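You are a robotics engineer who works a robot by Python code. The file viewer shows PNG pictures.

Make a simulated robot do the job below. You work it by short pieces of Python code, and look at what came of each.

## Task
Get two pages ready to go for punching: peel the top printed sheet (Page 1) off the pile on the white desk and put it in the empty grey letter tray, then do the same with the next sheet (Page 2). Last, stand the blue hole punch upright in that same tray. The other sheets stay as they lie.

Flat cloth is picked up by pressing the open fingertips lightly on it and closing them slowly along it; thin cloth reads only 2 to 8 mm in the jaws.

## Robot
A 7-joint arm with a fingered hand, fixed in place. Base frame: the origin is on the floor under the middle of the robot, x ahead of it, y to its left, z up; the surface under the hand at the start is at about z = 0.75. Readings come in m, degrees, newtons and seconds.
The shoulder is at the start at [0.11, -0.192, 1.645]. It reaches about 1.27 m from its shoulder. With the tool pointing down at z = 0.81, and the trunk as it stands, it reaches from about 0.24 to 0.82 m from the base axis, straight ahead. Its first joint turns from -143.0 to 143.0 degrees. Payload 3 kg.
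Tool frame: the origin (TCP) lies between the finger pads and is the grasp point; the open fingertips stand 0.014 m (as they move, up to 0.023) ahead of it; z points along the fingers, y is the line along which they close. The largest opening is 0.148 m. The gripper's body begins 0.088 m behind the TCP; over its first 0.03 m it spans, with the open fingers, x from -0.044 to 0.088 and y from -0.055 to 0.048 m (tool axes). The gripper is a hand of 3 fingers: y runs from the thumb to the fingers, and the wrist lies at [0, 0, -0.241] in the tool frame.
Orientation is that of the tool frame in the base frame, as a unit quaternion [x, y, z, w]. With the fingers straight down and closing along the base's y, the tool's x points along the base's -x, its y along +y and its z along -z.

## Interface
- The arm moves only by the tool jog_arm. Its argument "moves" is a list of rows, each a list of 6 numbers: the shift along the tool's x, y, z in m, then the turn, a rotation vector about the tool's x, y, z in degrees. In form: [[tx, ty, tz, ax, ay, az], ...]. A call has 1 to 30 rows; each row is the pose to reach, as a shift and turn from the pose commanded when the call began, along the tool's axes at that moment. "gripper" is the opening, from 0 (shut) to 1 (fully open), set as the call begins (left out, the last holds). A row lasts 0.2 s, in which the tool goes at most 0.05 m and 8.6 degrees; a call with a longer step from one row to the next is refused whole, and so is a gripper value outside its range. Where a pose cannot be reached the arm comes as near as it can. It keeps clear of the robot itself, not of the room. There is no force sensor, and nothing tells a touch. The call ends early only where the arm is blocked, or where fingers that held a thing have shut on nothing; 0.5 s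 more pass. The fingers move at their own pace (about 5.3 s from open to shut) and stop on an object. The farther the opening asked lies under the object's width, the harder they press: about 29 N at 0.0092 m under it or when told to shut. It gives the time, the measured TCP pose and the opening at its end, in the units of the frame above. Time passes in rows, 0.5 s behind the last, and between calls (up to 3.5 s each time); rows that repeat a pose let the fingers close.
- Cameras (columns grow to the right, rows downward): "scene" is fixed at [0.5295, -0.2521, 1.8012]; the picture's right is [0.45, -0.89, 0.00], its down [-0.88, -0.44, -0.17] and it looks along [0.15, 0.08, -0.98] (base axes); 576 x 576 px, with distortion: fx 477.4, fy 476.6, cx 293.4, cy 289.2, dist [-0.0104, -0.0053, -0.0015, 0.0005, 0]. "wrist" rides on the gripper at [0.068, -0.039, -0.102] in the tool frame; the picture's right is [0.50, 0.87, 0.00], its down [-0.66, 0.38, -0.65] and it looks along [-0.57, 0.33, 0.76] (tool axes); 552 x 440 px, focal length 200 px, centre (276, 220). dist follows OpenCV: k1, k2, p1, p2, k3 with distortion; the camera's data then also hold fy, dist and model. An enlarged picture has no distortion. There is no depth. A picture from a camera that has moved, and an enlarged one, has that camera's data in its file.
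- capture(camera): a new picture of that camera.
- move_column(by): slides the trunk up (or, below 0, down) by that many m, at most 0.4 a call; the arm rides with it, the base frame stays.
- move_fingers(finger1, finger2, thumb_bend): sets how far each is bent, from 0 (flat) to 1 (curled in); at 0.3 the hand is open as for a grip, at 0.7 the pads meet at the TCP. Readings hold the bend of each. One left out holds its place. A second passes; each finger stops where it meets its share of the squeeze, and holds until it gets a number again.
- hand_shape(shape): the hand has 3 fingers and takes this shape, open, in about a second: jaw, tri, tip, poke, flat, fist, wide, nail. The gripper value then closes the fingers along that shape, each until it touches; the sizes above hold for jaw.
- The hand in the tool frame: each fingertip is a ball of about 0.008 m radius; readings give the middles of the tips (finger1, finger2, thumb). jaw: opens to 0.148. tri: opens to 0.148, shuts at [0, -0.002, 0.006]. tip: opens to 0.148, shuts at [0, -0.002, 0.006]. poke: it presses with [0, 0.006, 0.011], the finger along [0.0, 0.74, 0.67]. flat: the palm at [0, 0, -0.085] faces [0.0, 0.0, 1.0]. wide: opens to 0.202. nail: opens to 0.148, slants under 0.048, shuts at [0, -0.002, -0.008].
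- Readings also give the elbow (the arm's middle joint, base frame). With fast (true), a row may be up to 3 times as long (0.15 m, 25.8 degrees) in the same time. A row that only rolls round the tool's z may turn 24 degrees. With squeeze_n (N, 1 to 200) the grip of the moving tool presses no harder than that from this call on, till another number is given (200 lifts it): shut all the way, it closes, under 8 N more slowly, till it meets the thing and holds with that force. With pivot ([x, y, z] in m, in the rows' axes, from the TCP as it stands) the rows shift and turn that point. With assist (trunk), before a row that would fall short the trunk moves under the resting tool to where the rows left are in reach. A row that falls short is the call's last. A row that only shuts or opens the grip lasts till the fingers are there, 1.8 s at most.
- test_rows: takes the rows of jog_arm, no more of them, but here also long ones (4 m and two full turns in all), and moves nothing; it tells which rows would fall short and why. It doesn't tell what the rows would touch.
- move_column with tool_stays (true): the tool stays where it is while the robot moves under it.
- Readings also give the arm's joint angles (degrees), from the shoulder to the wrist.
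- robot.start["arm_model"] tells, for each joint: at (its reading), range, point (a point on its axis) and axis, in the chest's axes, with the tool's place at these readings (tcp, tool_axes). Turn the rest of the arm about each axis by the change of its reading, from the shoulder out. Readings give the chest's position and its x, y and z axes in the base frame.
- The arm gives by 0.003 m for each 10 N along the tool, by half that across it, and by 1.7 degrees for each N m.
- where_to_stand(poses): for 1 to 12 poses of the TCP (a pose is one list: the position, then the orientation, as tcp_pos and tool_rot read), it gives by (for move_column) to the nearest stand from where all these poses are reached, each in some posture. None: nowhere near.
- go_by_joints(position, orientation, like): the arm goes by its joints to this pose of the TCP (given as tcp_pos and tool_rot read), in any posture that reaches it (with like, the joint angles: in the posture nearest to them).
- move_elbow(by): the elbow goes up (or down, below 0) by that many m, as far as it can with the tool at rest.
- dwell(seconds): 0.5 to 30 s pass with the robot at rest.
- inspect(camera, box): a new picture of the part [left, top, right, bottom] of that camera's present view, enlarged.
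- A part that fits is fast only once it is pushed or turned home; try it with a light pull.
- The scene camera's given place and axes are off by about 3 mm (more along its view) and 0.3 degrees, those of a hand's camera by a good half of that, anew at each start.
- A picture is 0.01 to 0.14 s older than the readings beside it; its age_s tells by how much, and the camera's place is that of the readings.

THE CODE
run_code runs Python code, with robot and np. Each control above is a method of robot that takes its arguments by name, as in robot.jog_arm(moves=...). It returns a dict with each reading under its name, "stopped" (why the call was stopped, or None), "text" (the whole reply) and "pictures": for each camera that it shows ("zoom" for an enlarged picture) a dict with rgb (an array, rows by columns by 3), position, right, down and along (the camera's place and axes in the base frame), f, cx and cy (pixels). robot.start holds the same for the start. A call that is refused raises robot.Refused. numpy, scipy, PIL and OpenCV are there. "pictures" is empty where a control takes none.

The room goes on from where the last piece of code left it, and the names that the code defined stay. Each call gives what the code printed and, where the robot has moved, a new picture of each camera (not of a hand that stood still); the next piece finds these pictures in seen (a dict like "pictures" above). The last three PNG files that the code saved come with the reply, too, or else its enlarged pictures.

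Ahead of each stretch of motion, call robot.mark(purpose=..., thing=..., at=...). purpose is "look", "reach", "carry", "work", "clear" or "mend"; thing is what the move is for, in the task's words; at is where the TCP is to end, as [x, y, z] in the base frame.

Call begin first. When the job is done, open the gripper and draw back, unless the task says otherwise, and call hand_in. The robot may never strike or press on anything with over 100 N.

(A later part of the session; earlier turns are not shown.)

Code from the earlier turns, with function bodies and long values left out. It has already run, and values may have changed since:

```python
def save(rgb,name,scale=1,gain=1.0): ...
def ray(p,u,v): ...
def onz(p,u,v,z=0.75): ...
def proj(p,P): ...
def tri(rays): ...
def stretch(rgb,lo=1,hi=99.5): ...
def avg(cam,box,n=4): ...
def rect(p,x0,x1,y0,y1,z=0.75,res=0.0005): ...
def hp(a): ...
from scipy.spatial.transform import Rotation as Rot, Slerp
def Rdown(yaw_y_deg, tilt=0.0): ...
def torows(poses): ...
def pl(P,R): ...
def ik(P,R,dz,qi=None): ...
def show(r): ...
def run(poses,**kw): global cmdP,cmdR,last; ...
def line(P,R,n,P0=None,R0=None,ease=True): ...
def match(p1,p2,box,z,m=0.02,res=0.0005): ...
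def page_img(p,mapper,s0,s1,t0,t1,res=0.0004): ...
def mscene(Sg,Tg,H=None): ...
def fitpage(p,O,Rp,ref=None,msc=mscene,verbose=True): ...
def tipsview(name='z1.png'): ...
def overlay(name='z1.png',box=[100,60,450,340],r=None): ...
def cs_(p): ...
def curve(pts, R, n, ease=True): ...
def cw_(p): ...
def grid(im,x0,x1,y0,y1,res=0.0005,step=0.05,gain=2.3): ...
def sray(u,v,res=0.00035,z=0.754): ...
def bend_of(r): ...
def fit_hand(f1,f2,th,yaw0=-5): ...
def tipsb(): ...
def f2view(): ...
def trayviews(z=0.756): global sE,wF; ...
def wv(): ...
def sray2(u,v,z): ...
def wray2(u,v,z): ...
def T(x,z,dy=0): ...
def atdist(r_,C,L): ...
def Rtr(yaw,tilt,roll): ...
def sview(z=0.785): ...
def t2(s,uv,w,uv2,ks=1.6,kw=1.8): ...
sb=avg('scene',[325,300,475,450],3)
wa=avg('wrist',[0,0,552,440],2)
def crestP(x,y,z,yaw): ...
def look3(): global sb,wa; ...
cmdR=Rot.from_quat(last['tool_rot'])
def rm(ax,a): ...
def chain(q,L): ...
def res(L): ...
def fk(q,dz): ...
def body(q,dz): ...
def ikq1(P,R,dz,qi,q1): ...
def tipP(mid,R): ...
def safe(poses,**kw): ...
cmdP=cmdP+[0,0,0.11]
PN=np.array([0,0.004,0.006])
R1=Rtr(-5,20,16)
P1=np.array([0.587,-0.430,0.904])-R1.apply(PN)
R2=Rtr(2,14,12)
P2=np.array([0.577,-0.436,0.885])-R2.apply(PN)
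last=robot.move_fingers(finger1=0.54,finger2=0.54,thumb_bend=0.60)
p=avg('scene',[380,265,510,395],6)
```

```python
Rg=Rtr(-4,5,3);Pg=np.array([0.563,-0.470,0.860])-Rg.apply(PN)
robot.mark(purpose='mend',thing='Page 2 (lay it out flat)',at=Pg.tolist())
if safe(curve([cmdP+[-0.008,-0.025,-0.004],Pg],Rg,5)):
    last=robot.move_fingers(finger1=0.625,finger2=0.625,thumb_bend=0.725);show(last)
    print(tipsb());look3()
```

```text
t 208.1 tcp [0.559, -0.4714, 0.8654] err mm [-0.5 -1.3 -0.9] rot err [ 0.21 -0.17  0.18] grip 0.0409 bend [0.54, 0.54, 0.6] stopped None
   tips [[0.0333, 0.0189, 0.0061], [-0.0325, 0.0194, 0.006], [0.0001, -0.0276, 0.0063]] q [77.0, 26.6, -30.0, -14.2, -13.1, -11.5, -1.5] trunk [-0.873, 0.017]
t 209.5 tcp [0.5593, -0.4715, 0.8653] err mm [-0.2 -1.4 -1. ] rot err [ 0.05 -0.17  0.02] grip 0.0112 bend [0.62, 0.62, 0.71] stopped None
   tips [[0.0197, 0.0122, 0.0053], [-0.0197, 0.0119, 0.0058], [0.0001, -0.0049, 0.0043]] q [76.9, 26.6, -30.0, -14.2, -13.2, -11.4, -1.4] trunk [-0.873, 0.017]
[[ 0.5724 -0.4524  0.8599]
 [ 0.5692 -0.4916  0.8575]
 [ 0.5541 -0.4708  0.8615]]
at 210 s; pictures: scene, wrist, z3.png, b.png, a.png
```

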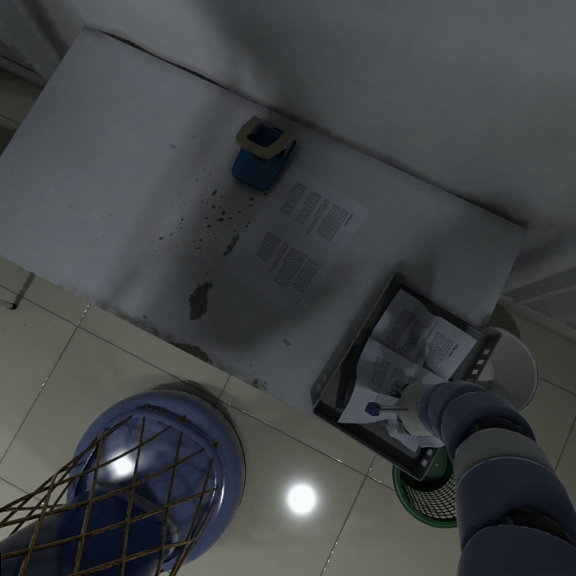

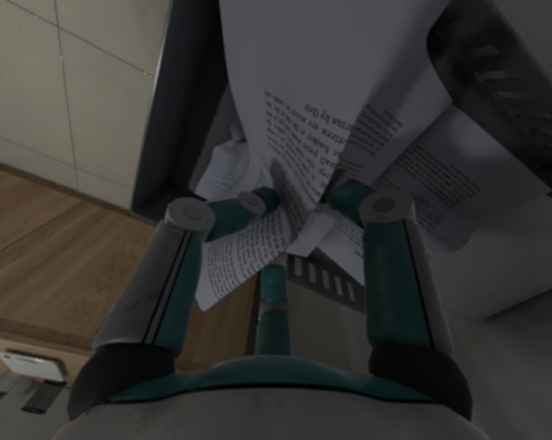

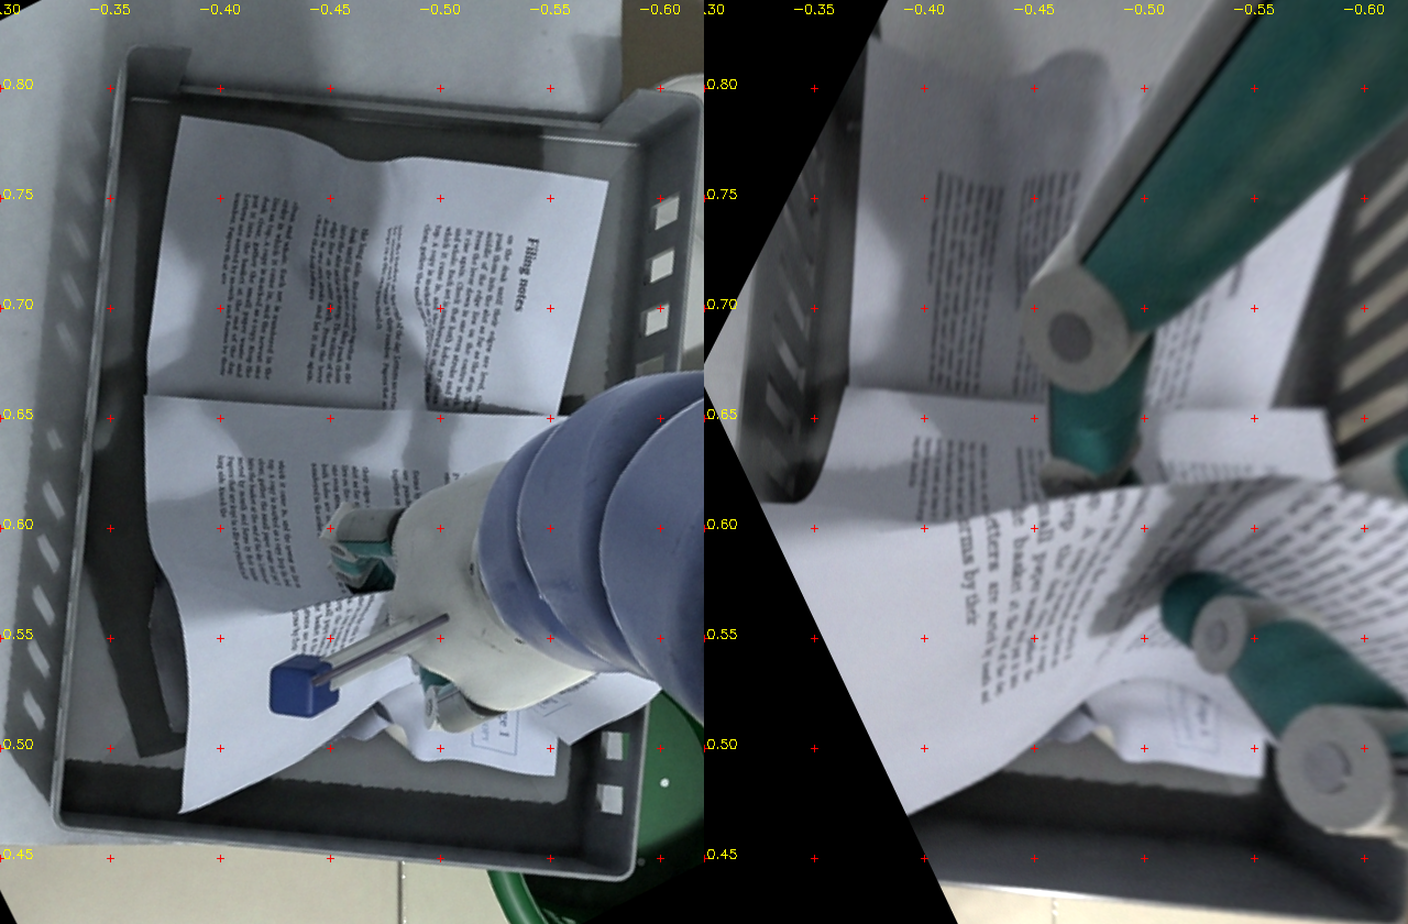

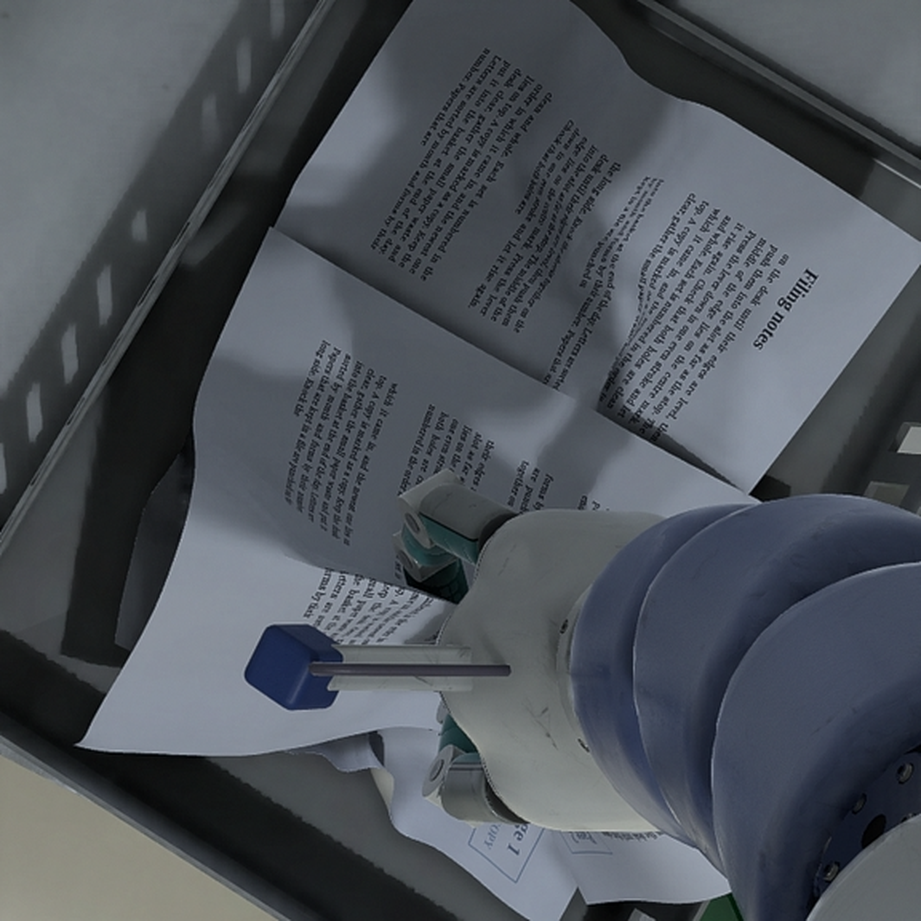

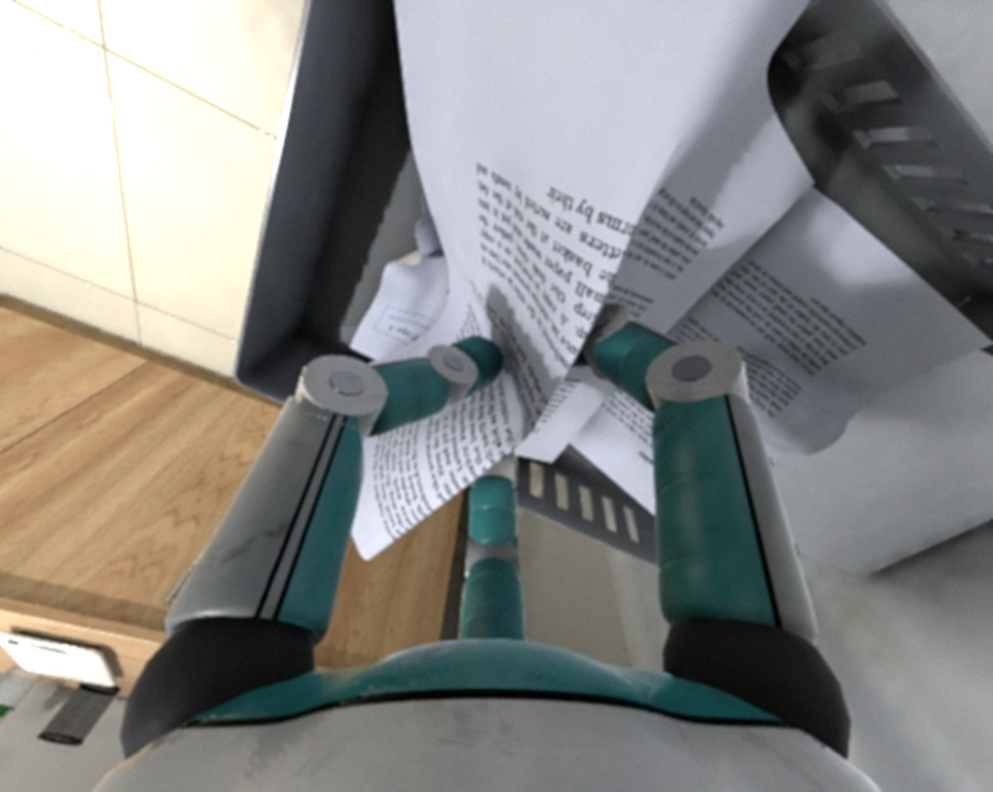

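```python
R1=Rtr(-5,2,8);P1=np.array([0.700,-0.472,0.950])-R1.apply(PN)
robot.mark(purpose='mend',thing='Page 2 (lay it out flat)',at=P1.tolist())
if safe(curve([cmdP+[0.025,0,0.075],P1+[-0.08,0,0.005],P1],R1,14)):
    print(tipsb());look3()
```

```text
t 212.8 tcp [0.695, -0.4729, 0.9541] err mm [-1.2 -0.4 -2. ] rot err [ 0.12 -0.13  0.15] grip 0.0112 bend [0.62, 0.62, 0.71] stopped None
   tips [[0.0197, 0.0122, 0.0053], [-0.0197, 0.0119, 0.0058], [0.0001, -0.0049, 0.0043]] q [69.7, 26.8, -26.9, -8.3, -0.7, -18.2, -10.4] trunk [-0.873, 0.017]
[[ 0.7089 -0.4538  0.9511]
 [ 0.7049 -0.4926  0.9452]
 [ 0.69   -0.4718  0.95  ]]
at 213 s; pictures: scene, wrist, z3.png, b.png, a.png
```

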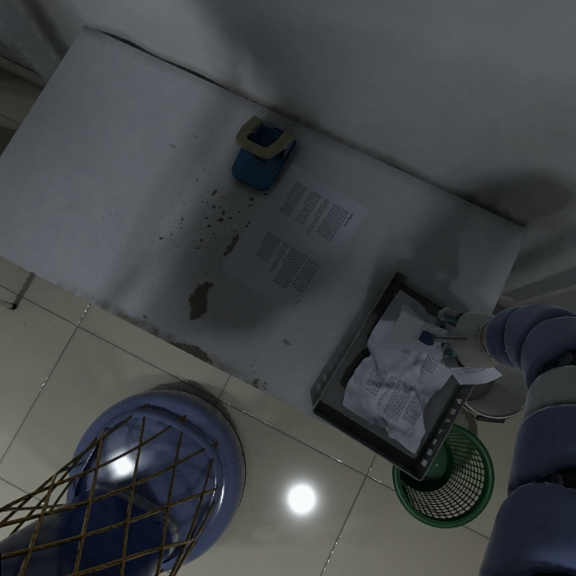

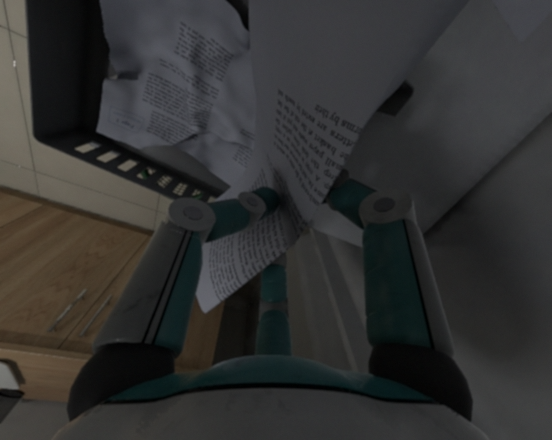

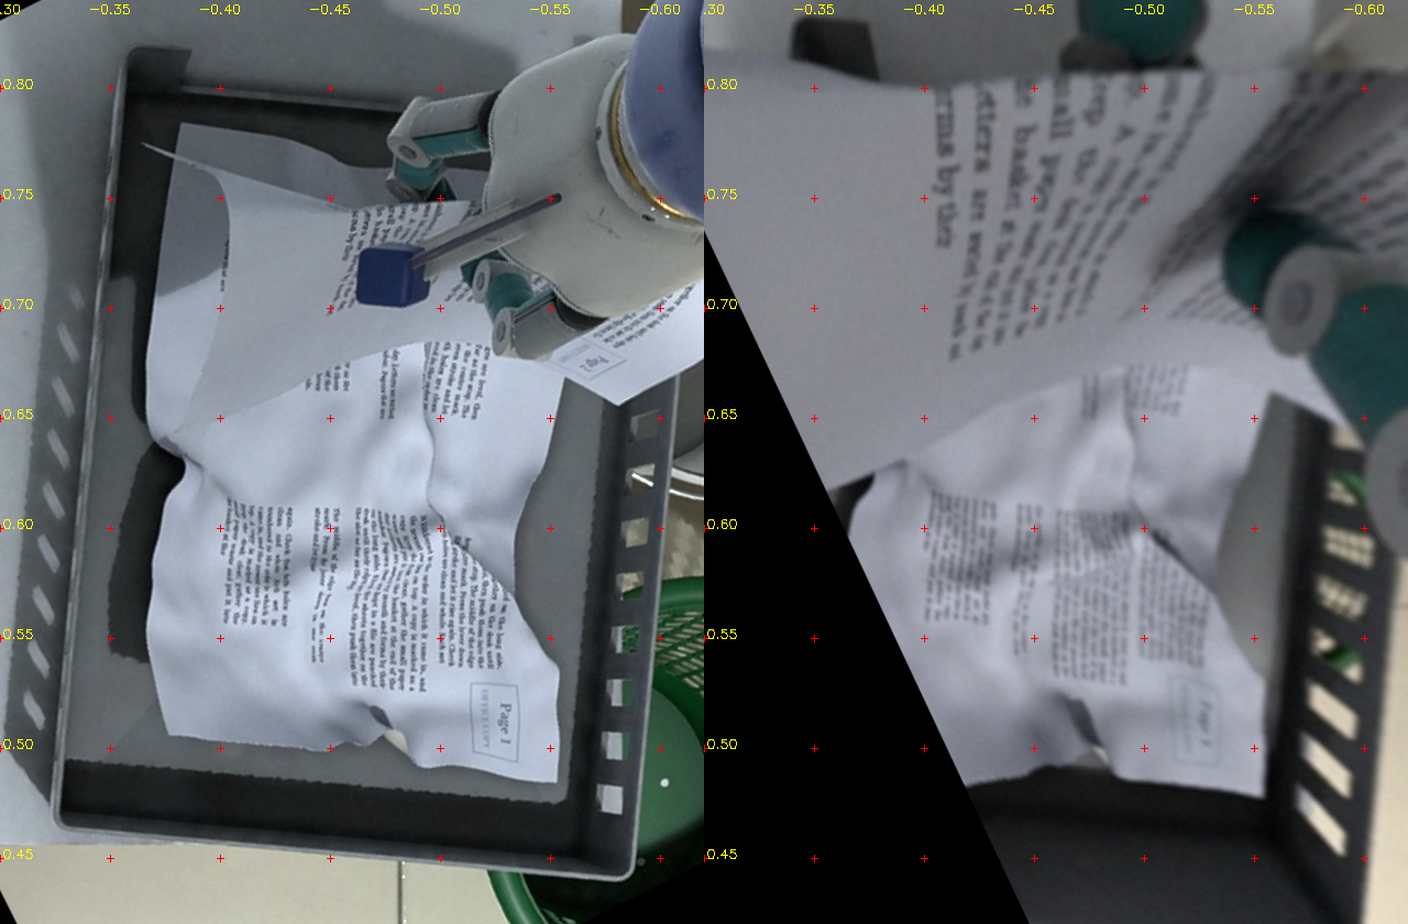

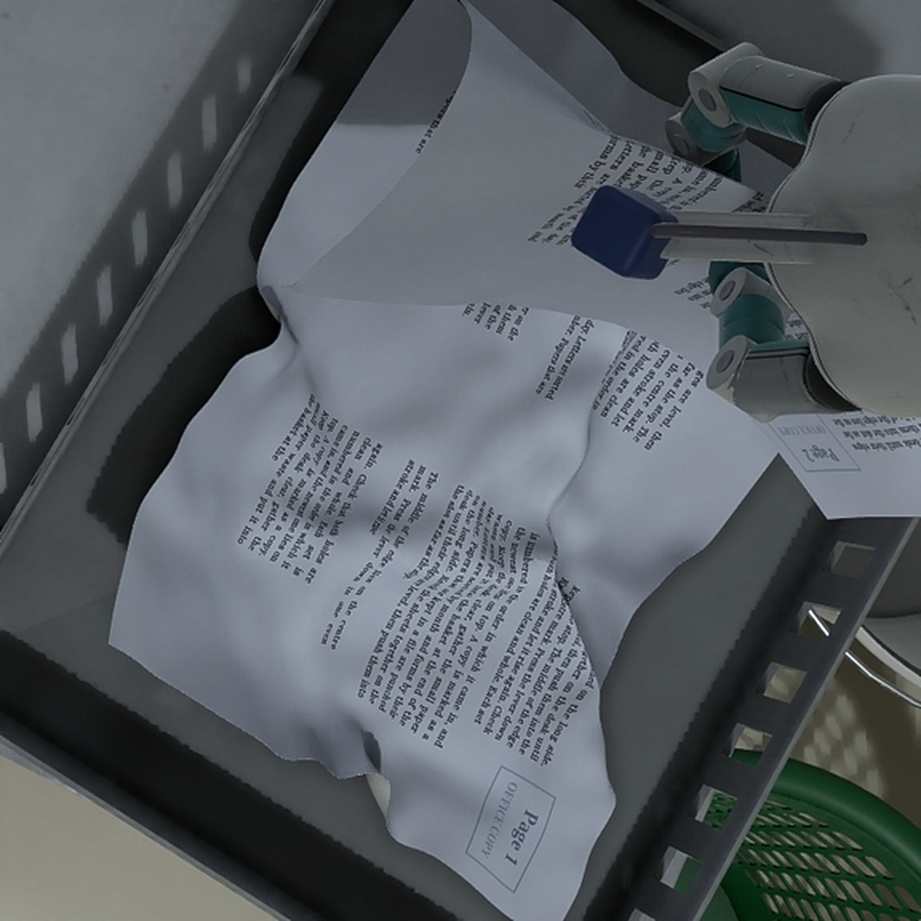

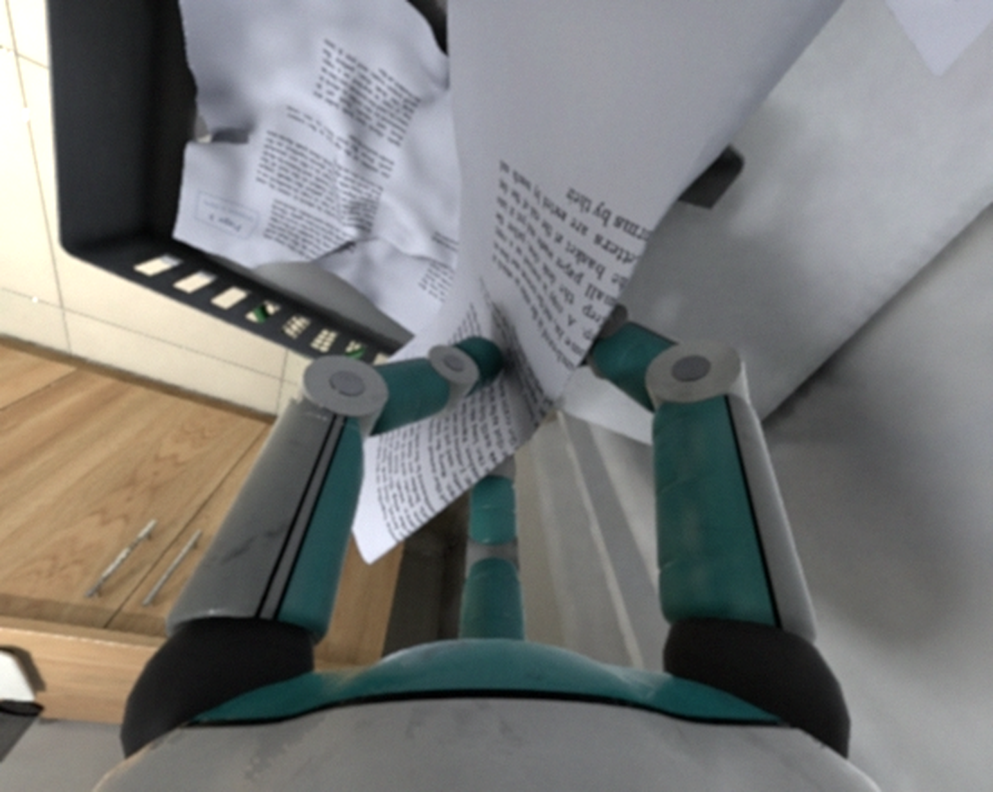

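```python
ps=avg('scene',[375,270,515,410],6);save(ps['rgb'],'a.png',1.8,1.9)
pw=avg('wrist',[200,140,400,300],6);save(pw['rgb'],'b.png',1.8,2.8)
```

```text
at 213 s; pictures: a.png, b.png
```

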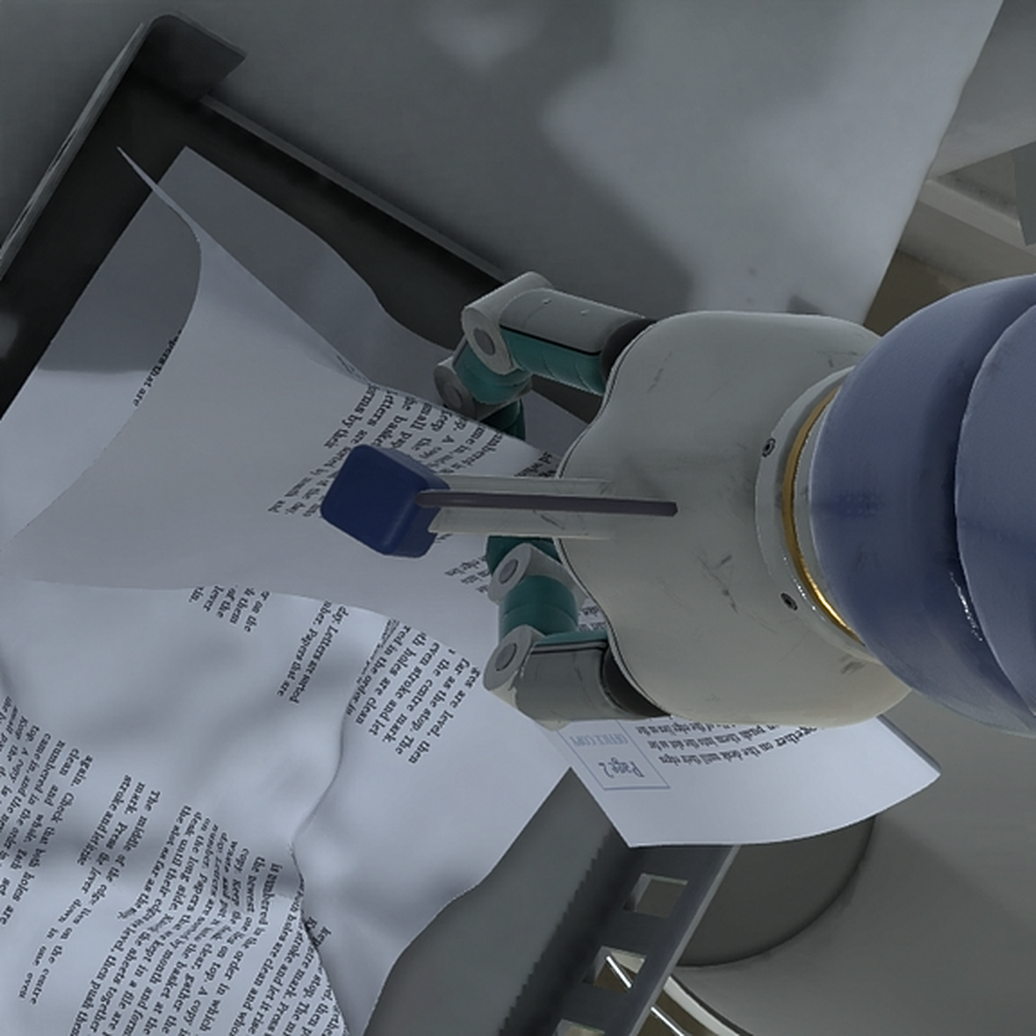

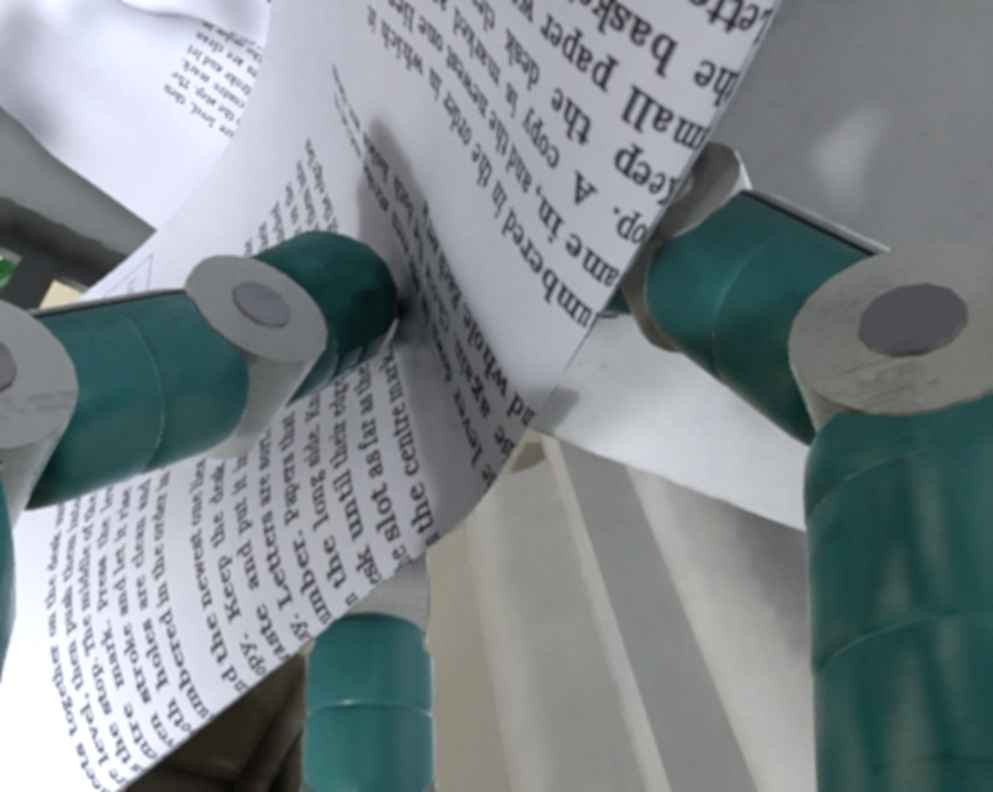

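```python
R1=Rtr(4,-15,6);P1=np.array([0.700,-0.484,0.938])-R1.apply(PN)
robot.mark(purpose='mend',thing='Page 2 (lay it out flat)',at=P1.tolist())
def look4():
    global sb,wa
    trayviews(0.79)
    sb=avg('scene',[335,270,515,450],3);save(sb['rgb'],'b.png',1.6,1.7)
    wa=avg('wrist',[0,0,552,440],2);save(wa['rgb'],'a.png',1.8,2.5)
if safe(line(P1,R1,7)):
    print(tipsb());look4()
```

```text
t 214.9 tcp [0.6945, -0.4863, 0.9418] err mm [-0.1 -1.3 -0.9] rot err [-0.04 -0.22  0.51] grip 0.0112 bend [0.62, 0.62, 0.71] stopped None
   tips [[0.0197, 0.0122, 0.0053], [-0.0197, 0.0119, 0.0058], [0.0001, -0.0049, 0.0043]] q [84.6, 27.2, -34.1, -11.4, 6.1, -9.8, -26.7] trunk [-0.873, 0.017]
[[ 0.7059 -0.4654  0.9418]
 [ 0.7091 -0.5044  0.9373]
 [ 0.6908 -0.486   0.9364]]
at 215 s; pictures: scene, wrist, z3.png, b.png, a.png
```

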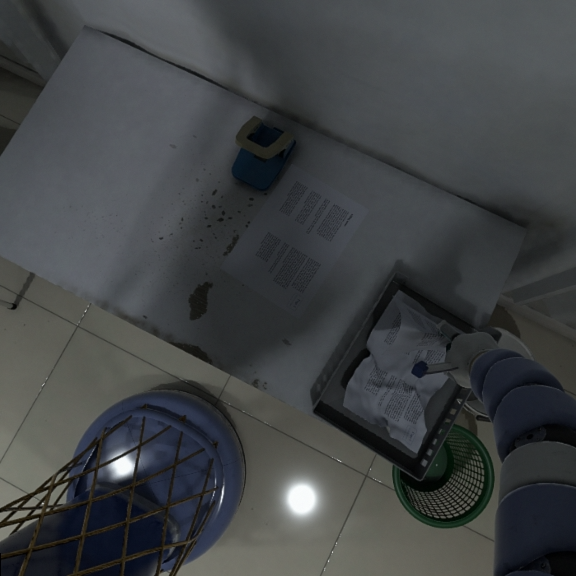

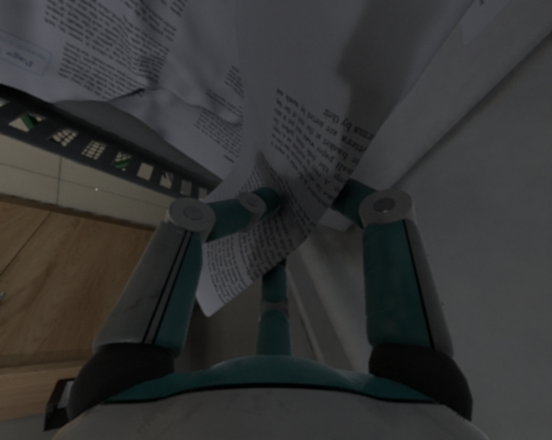

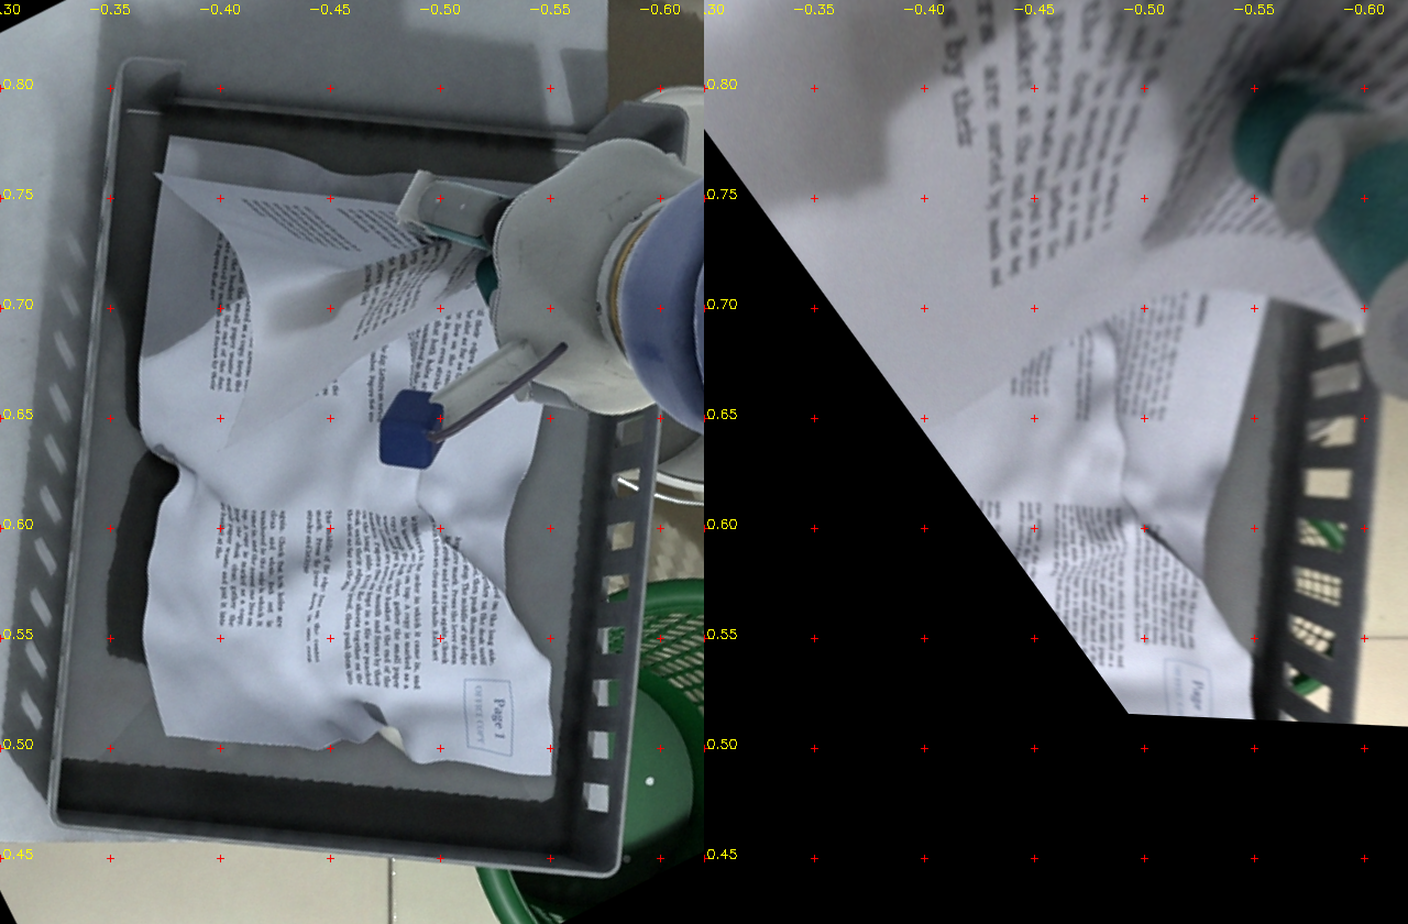

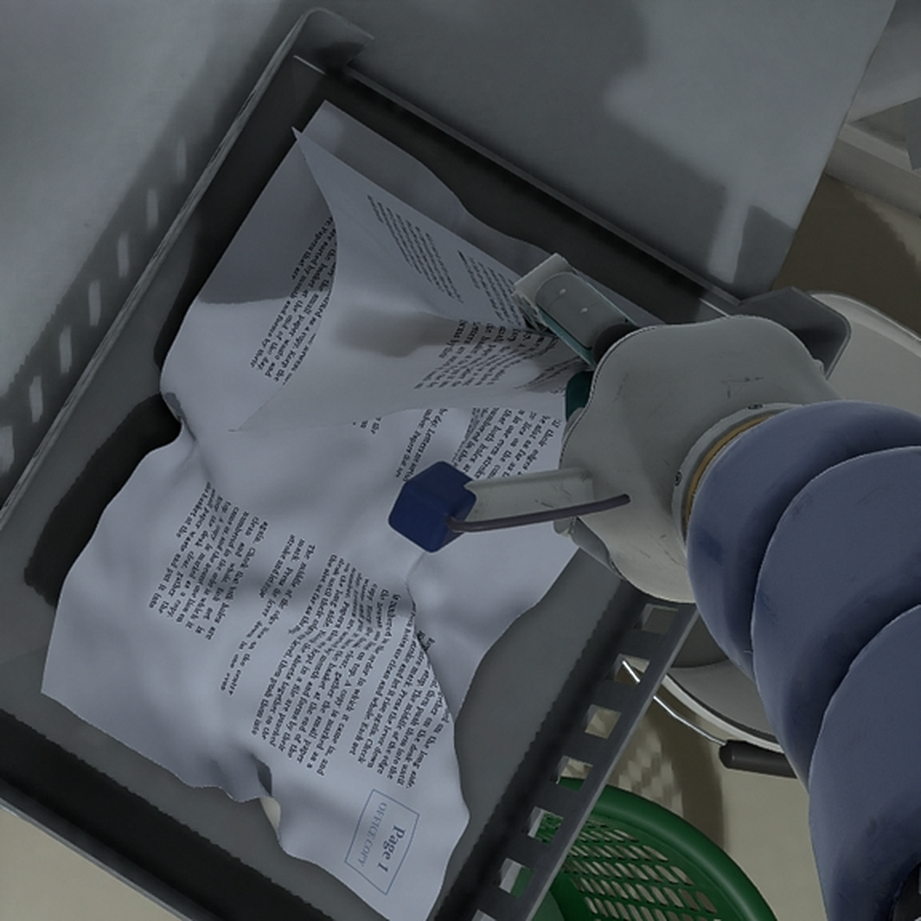

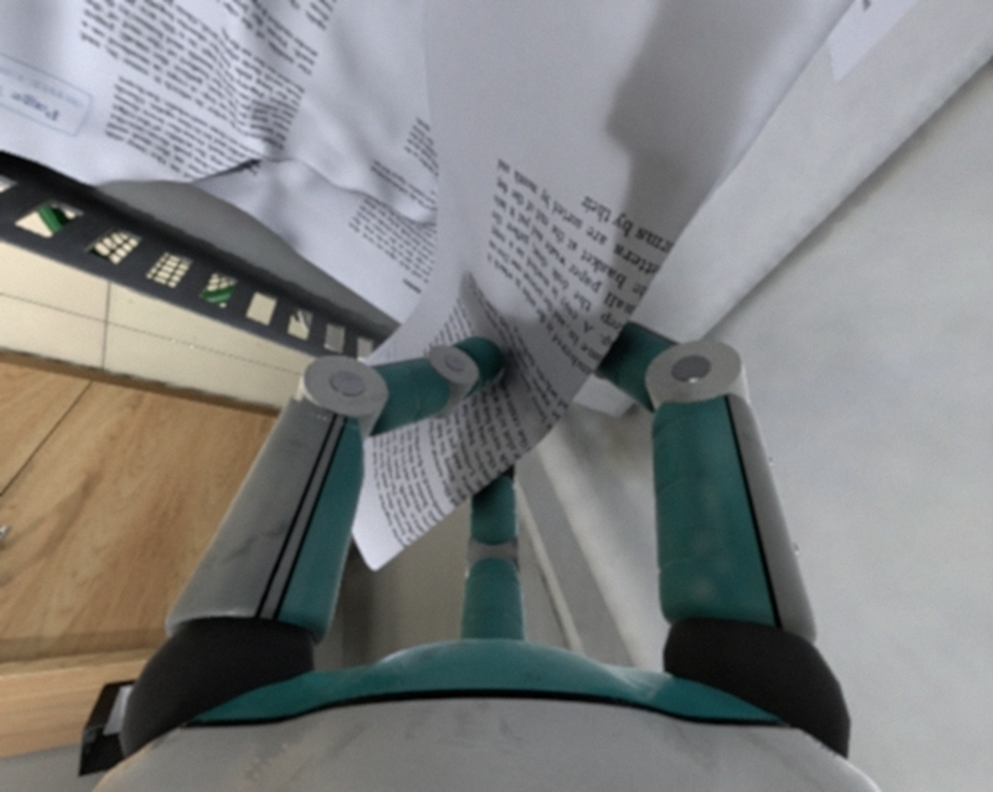

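```python
def pcurve(pts,R,n,off):
    # Bezier of a point fixed in the tool
    from math import comb
    C=[cmdP+cmdR.apply(off)]+[np.array(p,float) for p in pts];k=len(C)-1
    sl=Slerp([0,1],Rot.concatenate([cmdR,R]));out=[]
    for i in range(1,n+1):
        t=i/n;t=min(1,0.5*t+0.5*(3*t*t-2*t**3));r=sl(t)
        out.append((sum(comb(k,j)*t**j*(1-t)**(k-j)*C[j] for j in range(k+1))-r.apply(off),r))
    return out
ps_=pcurve([(0.715,-0.484,0.932),(0.70,-0.481,0.897),(0.668,-0.477,0.878)],Rtr(-2,6,8),11,PN)
robot.mark(purpose='mend',thing='Page 2 (lay it out flat)',at=ps_[-1][0].tolist())
if safe(ps_):
    print(tipsb());look4()
```

```text
t 217.8 tcp [0.6634, -0.4792, 0.8818] err mm [-1.2 -1.5 -2.5] rot err [ 0.04 -0.38  0.29] grip 0.0112 bend [0.62, 0.62, 0.71] stopped None
   tips [[0.0197, 0.0122, 0.0053], [-0.0197, 0.0119, 0.0058], [0.0001, -0.0049, 0.0043]] q [60.4, 24.0, -19.0, -7.0, -7.3, -18.8, -15.9] trunk [-0.873, 0.017]
[[ 0.676  -0.4595  0.8779]
 [ 0.6736 -0.4984  0.8722]
 [ 0.6581 -0.4783  0.8781]]
at 218 s; pictures: scene, wrist, z3.png, b.png, a.png
```

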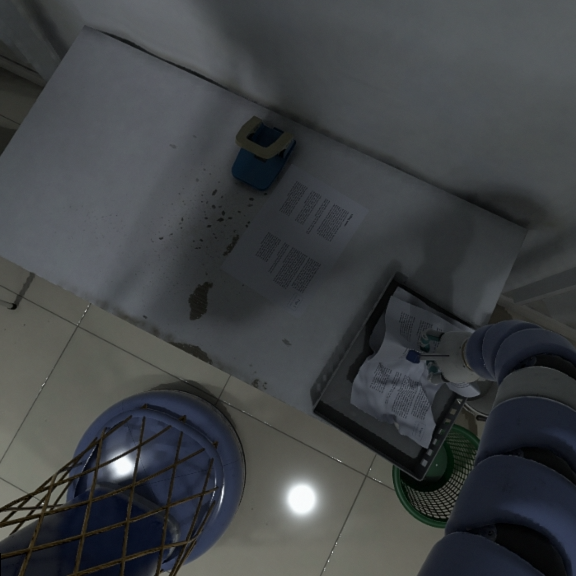

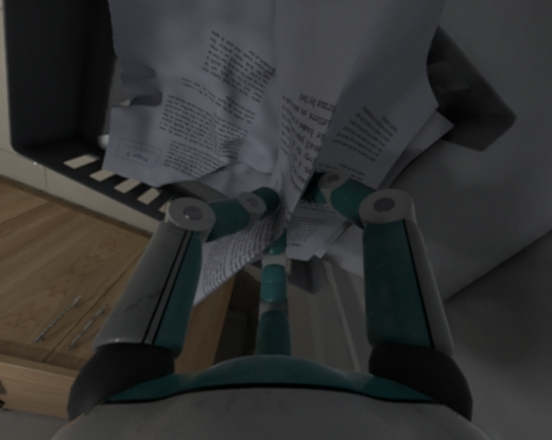

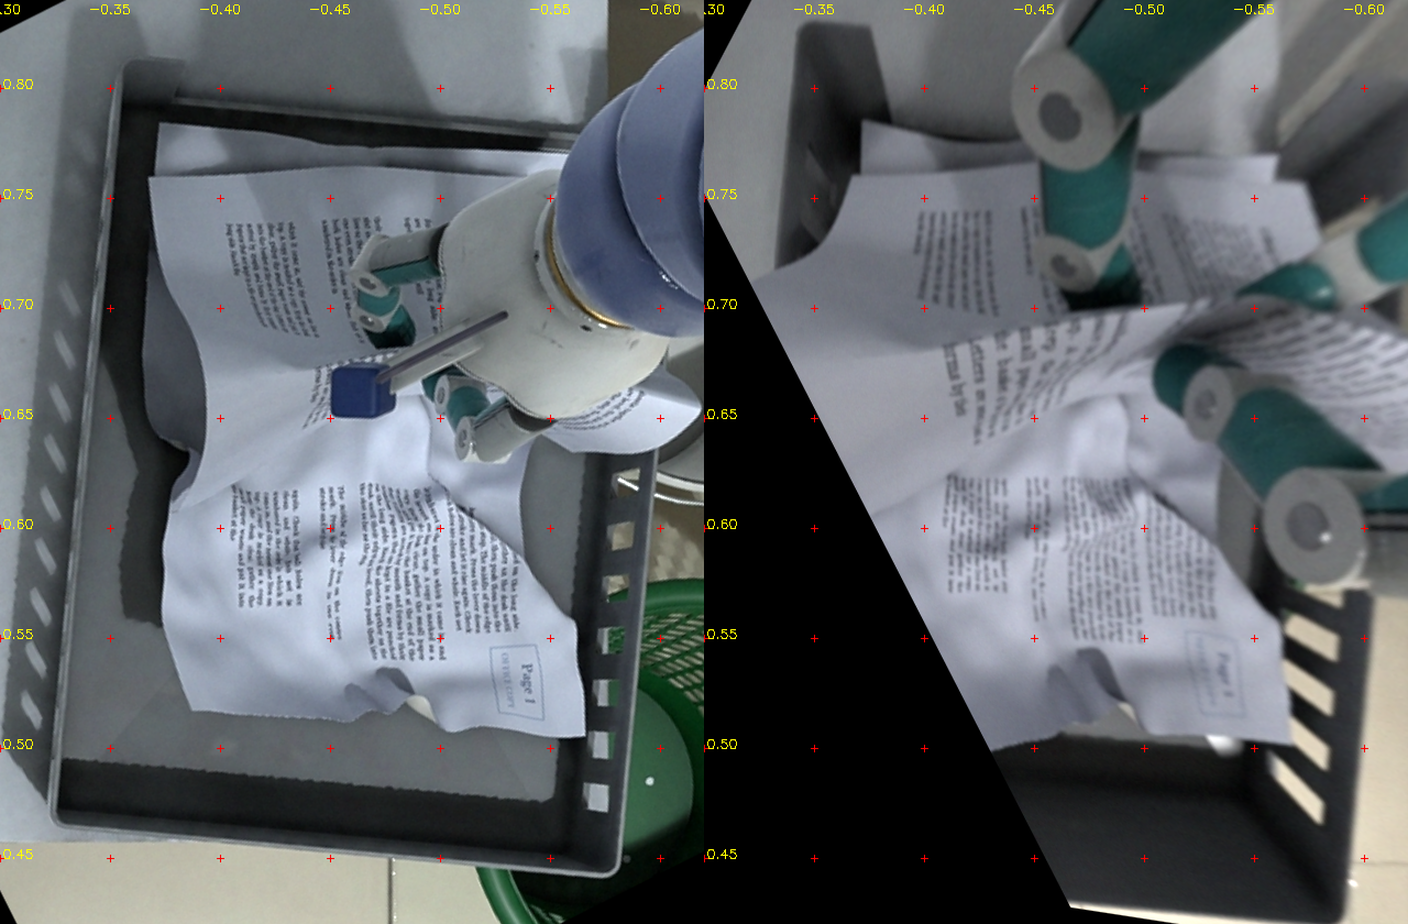

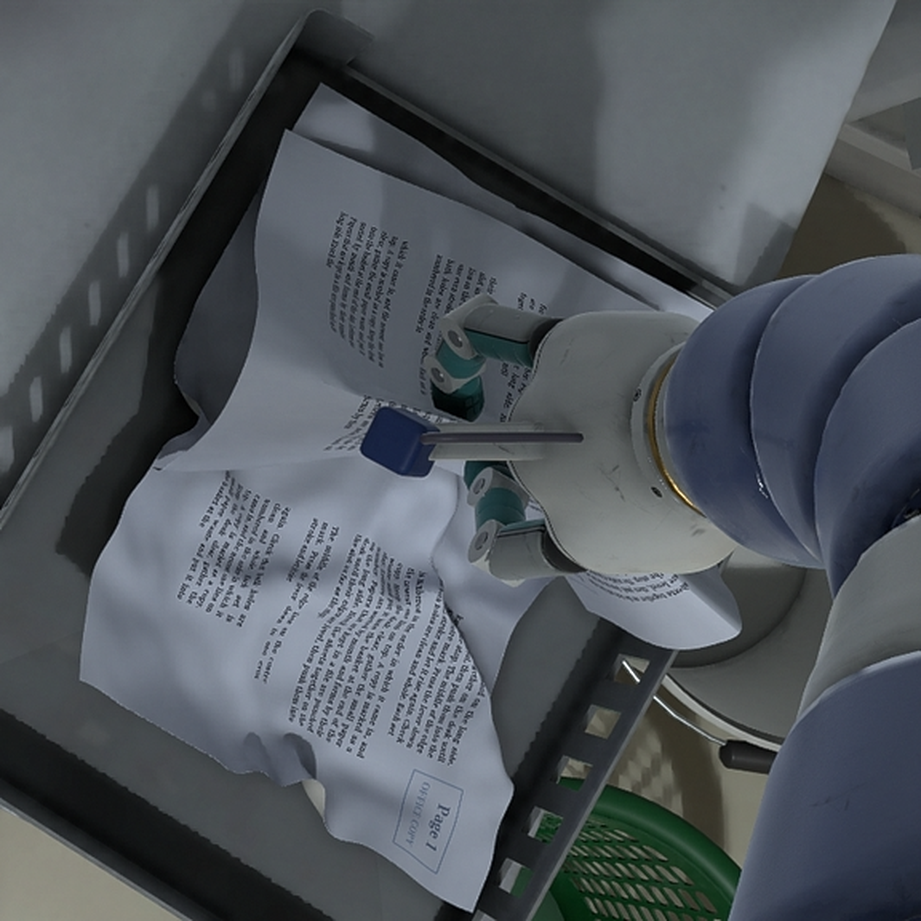

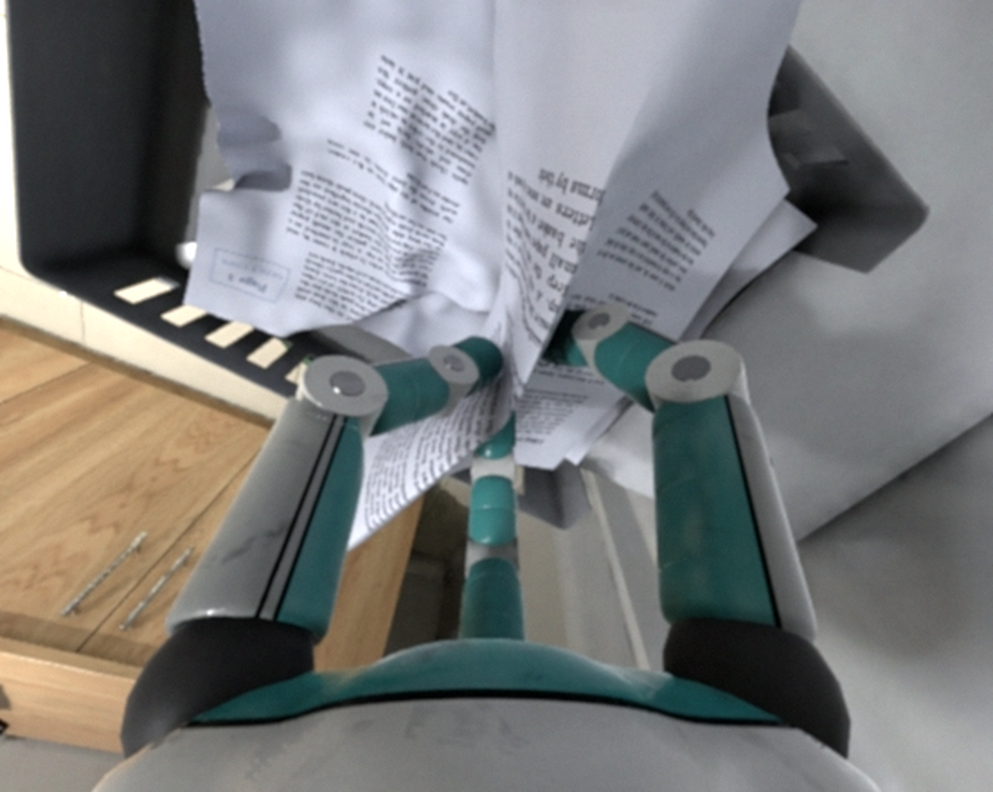

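```python
qn=np.array(last['joint angles'])
for dz in (0.11,0.03,-0.03,-0.08):
    q=qn
    for p,R in [((0.668,-0.477,0.878),Rtr(-2,6,8)),((0.71,-0.478,0.872),Rtr(-4,18,5)),((0.735,-0.479,0.85),Rtr(-5,30,2)),((0.69,-0.475,0.81),Rtr(-5,35,0))]:
        q,e=ik(np.array(p)-R.apply(PN),R,dz,q);print(dz,p,q.round(1),round(e,2))
```

```text
0.11 (0.668, -0.477, 0.878) [ 64.6  22.4 -21.   -5.  -11.2 -20.6 -15.3] 0.0
0.11 (0.71, -0.478, 0.872) [ 24.7  20.7  -0.1   0.9  -1.7 -26.3 -19.3] 18.43
0.11 (0.735, -0.479, 0.85) [ 22.   20.5  -0.3   0.8  -6.4 -25.5 -14.7] 62.94
0.11 (0.69, -0.475, 0.81) [ 21.9  19.2  -0.4   0.9  -9.5 -25.4 -14. ] 67.42
0.03 (0.668, -0.477, 0.878) [ 72.   27.4 -28.3  -8.6  -0.4 -19.6 -12.6] 0.0
0.03 (0.71, -0.478, 0.872) [ 24.1  24.8   0.3  -2.8  -1.5 -27.3 -19.5] 0.0
0.03 (0.735, -0.479, 0.85) [ 21.9  22.3  -0.3   1.1  -6.4 -29.5 -15.2] 41.51
0.03 (0.69, -0.475, 0.81) [ 21.7  21.   -0.4   1.1  -9.5 -29.6 -14.7] 43.79
-0.03 (0.668, -0.477, 0.878) [ 74.8  31.4 -32.8 -10.3  12.7 -19.3 -14.5] 0.0
-0.03 (0.71, -0.478, 0.872) [ 48.8  27.  -16.   -4.3  -3.7 -27.9 -10.6] 0.0
-0.03 (0.735, -0.479, 0.85) [ 21.8  23.7  -0.3   1.2  -6.5 -32.3 -15.6] 28.11
-0.03 (0.69, -0.475, 0.81) [ 21.6  22.3  -0.5   1.3  -9.6 -32.5 -15.3] 28.66
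-0.08 (0.668, -0.477, 0.878) [ 75.2  35.3 -36.  -11.6  27.  -19.4 -18.7] 0.0
-0.08 (0.71, -0.478, 0.872) [ 56.2  28.8 -21.4  -4.8  -0.5 -28.8  -8.2] 0.0
-0.08 (0.735, -0.479, 0.85) [ 21.8  24.9  -0.4   1.3  -6.6 -34.5 -16. ] 18.53
-0.08 (0.69, -0.475, 0.81) [ 21.5  23.5  -0.5   1.4  -9.7 -34.8 -15.8] 17.57
at 218 s; pictures: none, as the robot has not moved
```

```python
for dz in (-0.03,-0.07):
    q=qn
    for p,R in [((0.668,-0.477,0.878),Rtr(-2,6,8)),((0.71,-0.475,0.876),Rtr(-4,16,4)),((0.73,-0.475,0.855),Rtr(-5,22,0)),((0.69,-0.47,0.825),Rtr(-5,25,0)),((0.65,-0.467,0.795),Rtr(-5,25,0))]:
        q,e=ik(np.array(p)-R.apply(PN),R,dz,q);print(dz,p,q.round(1),round(e,2))
print('P1 NR',t2(sb,(473,912),wa,(183,304)))
print('even',t2(sb,(261,676),wa,(329,142)))
print('into',t2(sb,(175,600),wa,(383,56)))
print('is numbered',t2(sb,(440,566),wa,(428,262)))
print('clean',t2(sb,(274,497),wa,(470,170)))
print('P1 FL',t2(sb,(321,84),wa,(817,227)))
print('P2 FL',t2(sb,(286,129),wa,(790,192)))
print('their',t2(sb,(326,445),wa,(540,176)))
print('forms',t2(sb,(368,398),wa,(603,198)))
print('long',t2(sb,(343,212),wa,(690,212)))
```

```text
-0.03 (0.668, -0.477, 0.878) [ 74.8  31.4 -32.8 -10.3  12.7 -19.3 -14.5] 0.0
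-0.03 (0.71, -0.475, 0.876) [ 55.2  27.2 -20.4  -4.7  -4.4 -27.1  -8. ] 0.0
-0.03 (0.73, -0.475, 0.855) [ 21.7  23.7  -0.3   1.2  -6.3 -32.1 -15.7] 2.48
-0.03 (0.69, -0.47, 0.825) [ 21.5  24.3   0.1  -1.5  -7.  -30.2 -15.3] 0.0
-0.03 (0.65, -0.467, 0.795) [  4.3  24.7  11.6  -4.4  -3.4 -26.8 -21.6] 0.0
-0.07 (0.668, -0.477, 0.878) [ 77.   34.  -36.  -10.7  21.9 -19.8 -16.2] 0.0
-0.07 (0.71, -0.475, 0.876) [ 59.9  28.8 -24.1  -5.2  -0.9 -27.7  -6.7] 0.0
-0.07 (0.73, -0.475, 0.855) [ 13.2  27.6   5.4  -3.9  -5.8 -29.4 -17.9] 0.0
-0.07 (0.69, -0.47, 0.825) [  5.8  26.9  10.5  -4.5  -5.9 -28.8 -20.6] 0.0
-0.07 (0.65, -0.467, 0.795) [ -5.6  25.9  18.2  -5.2  -3.8 -27.2 -25.3] 0.0
P1 NR (array([ 0.506, -0.564,  0.796]), array([0.0003, 0.0003]))
even (array([ 0.552, -0.455,  0.774]), array([0.001, 0.001]))
into (array([ 0.564, -0.411,  0.77 ]), array([0.0011, 0.0011]))
is numbered (array([ 0.621, -0.487,  0.8  ]), array([0.0098, 0.0098]))
clean (array([ 0.62 , -0.431,  0.77 ]), array([0.0006, 0.0006]))
P1 FL (array([ 0.783, -0.373,  0.794]), array([0.0005, 0.0005]))
P2 FL (array([ 0.76 , -0.368,  0.792]), array([0.0008, 0.0008]))
their (array([ 0.642, -0.422,  0.868]), array([0.005, 0.005]))
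forms (array([ 0.654, -0.42 ,  0.922]), array([0.001, 0.001]))
long (array([ 0.733, -0.4  ,  0.788]), array([0.007, 0.007]))
at 218 s; pictures: none, as the robot has not moved
```

```python
ps_=pcurve([(0.70,-0.476,0.878),(0.718,-0.475,0.872),(0.722,-0.474,0.856)],Rtr(-5,20,2),10,PN)
robot.mark(purpose='mend',thing='Page 2 (lay it out flat)',at=ps_[-1][0].tolist())
last=robot.move_column(by=-0.15,tool_stays=True);DZ=-0.04;show(last)
if safe(ps_):
    print(tipsb());look4()
```

```text
t 221.0 tcp [0.6645, -0.4793, 0.8831] err mm [-0.1 -1.6 -1.2] rot err [ 0.14 -0.15  0.12] grip 0.0112 bend [0.62, 0.62, 0.71] stopped None
   tips [[0.0197, 0.0122, 0.0053], [-0.0197, 0.0119, 0.0058], [0.0001, -0.0049, 0.0043]] q [74.4, 32.0, -32.9, -10.7, 14.7, -19.2, -15.1] trunk [-0.723, 0.167]
t 224.7 tcp [0.7192, -0.4762, 0.8619] err mm [-1.1 -2.1 -1.1] rot err [ 0.14 -0.2   0.29] grip 0.0111 bend [0.62, 0.62, 0.71] stopped None
   tips [[0.0197, 0.0122, 0.0053], [-0.0197, 0.0119, 0.0058], [0.0001, -0.0049, 0.0043]] q [42.4, 24.0, -12.7, 0.4, -10.1, -31.8, -10.3] trunk [-0.723, 0.167]
[[ 0.7308 -0.4573  0.8533]
 [ 0.7263 -0.4965  0.8518]
 [ 0.7132 -0.4754  0.8596]]
at 225 s; pictures: scene, wrist, z3.png, b.png, a.png
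```

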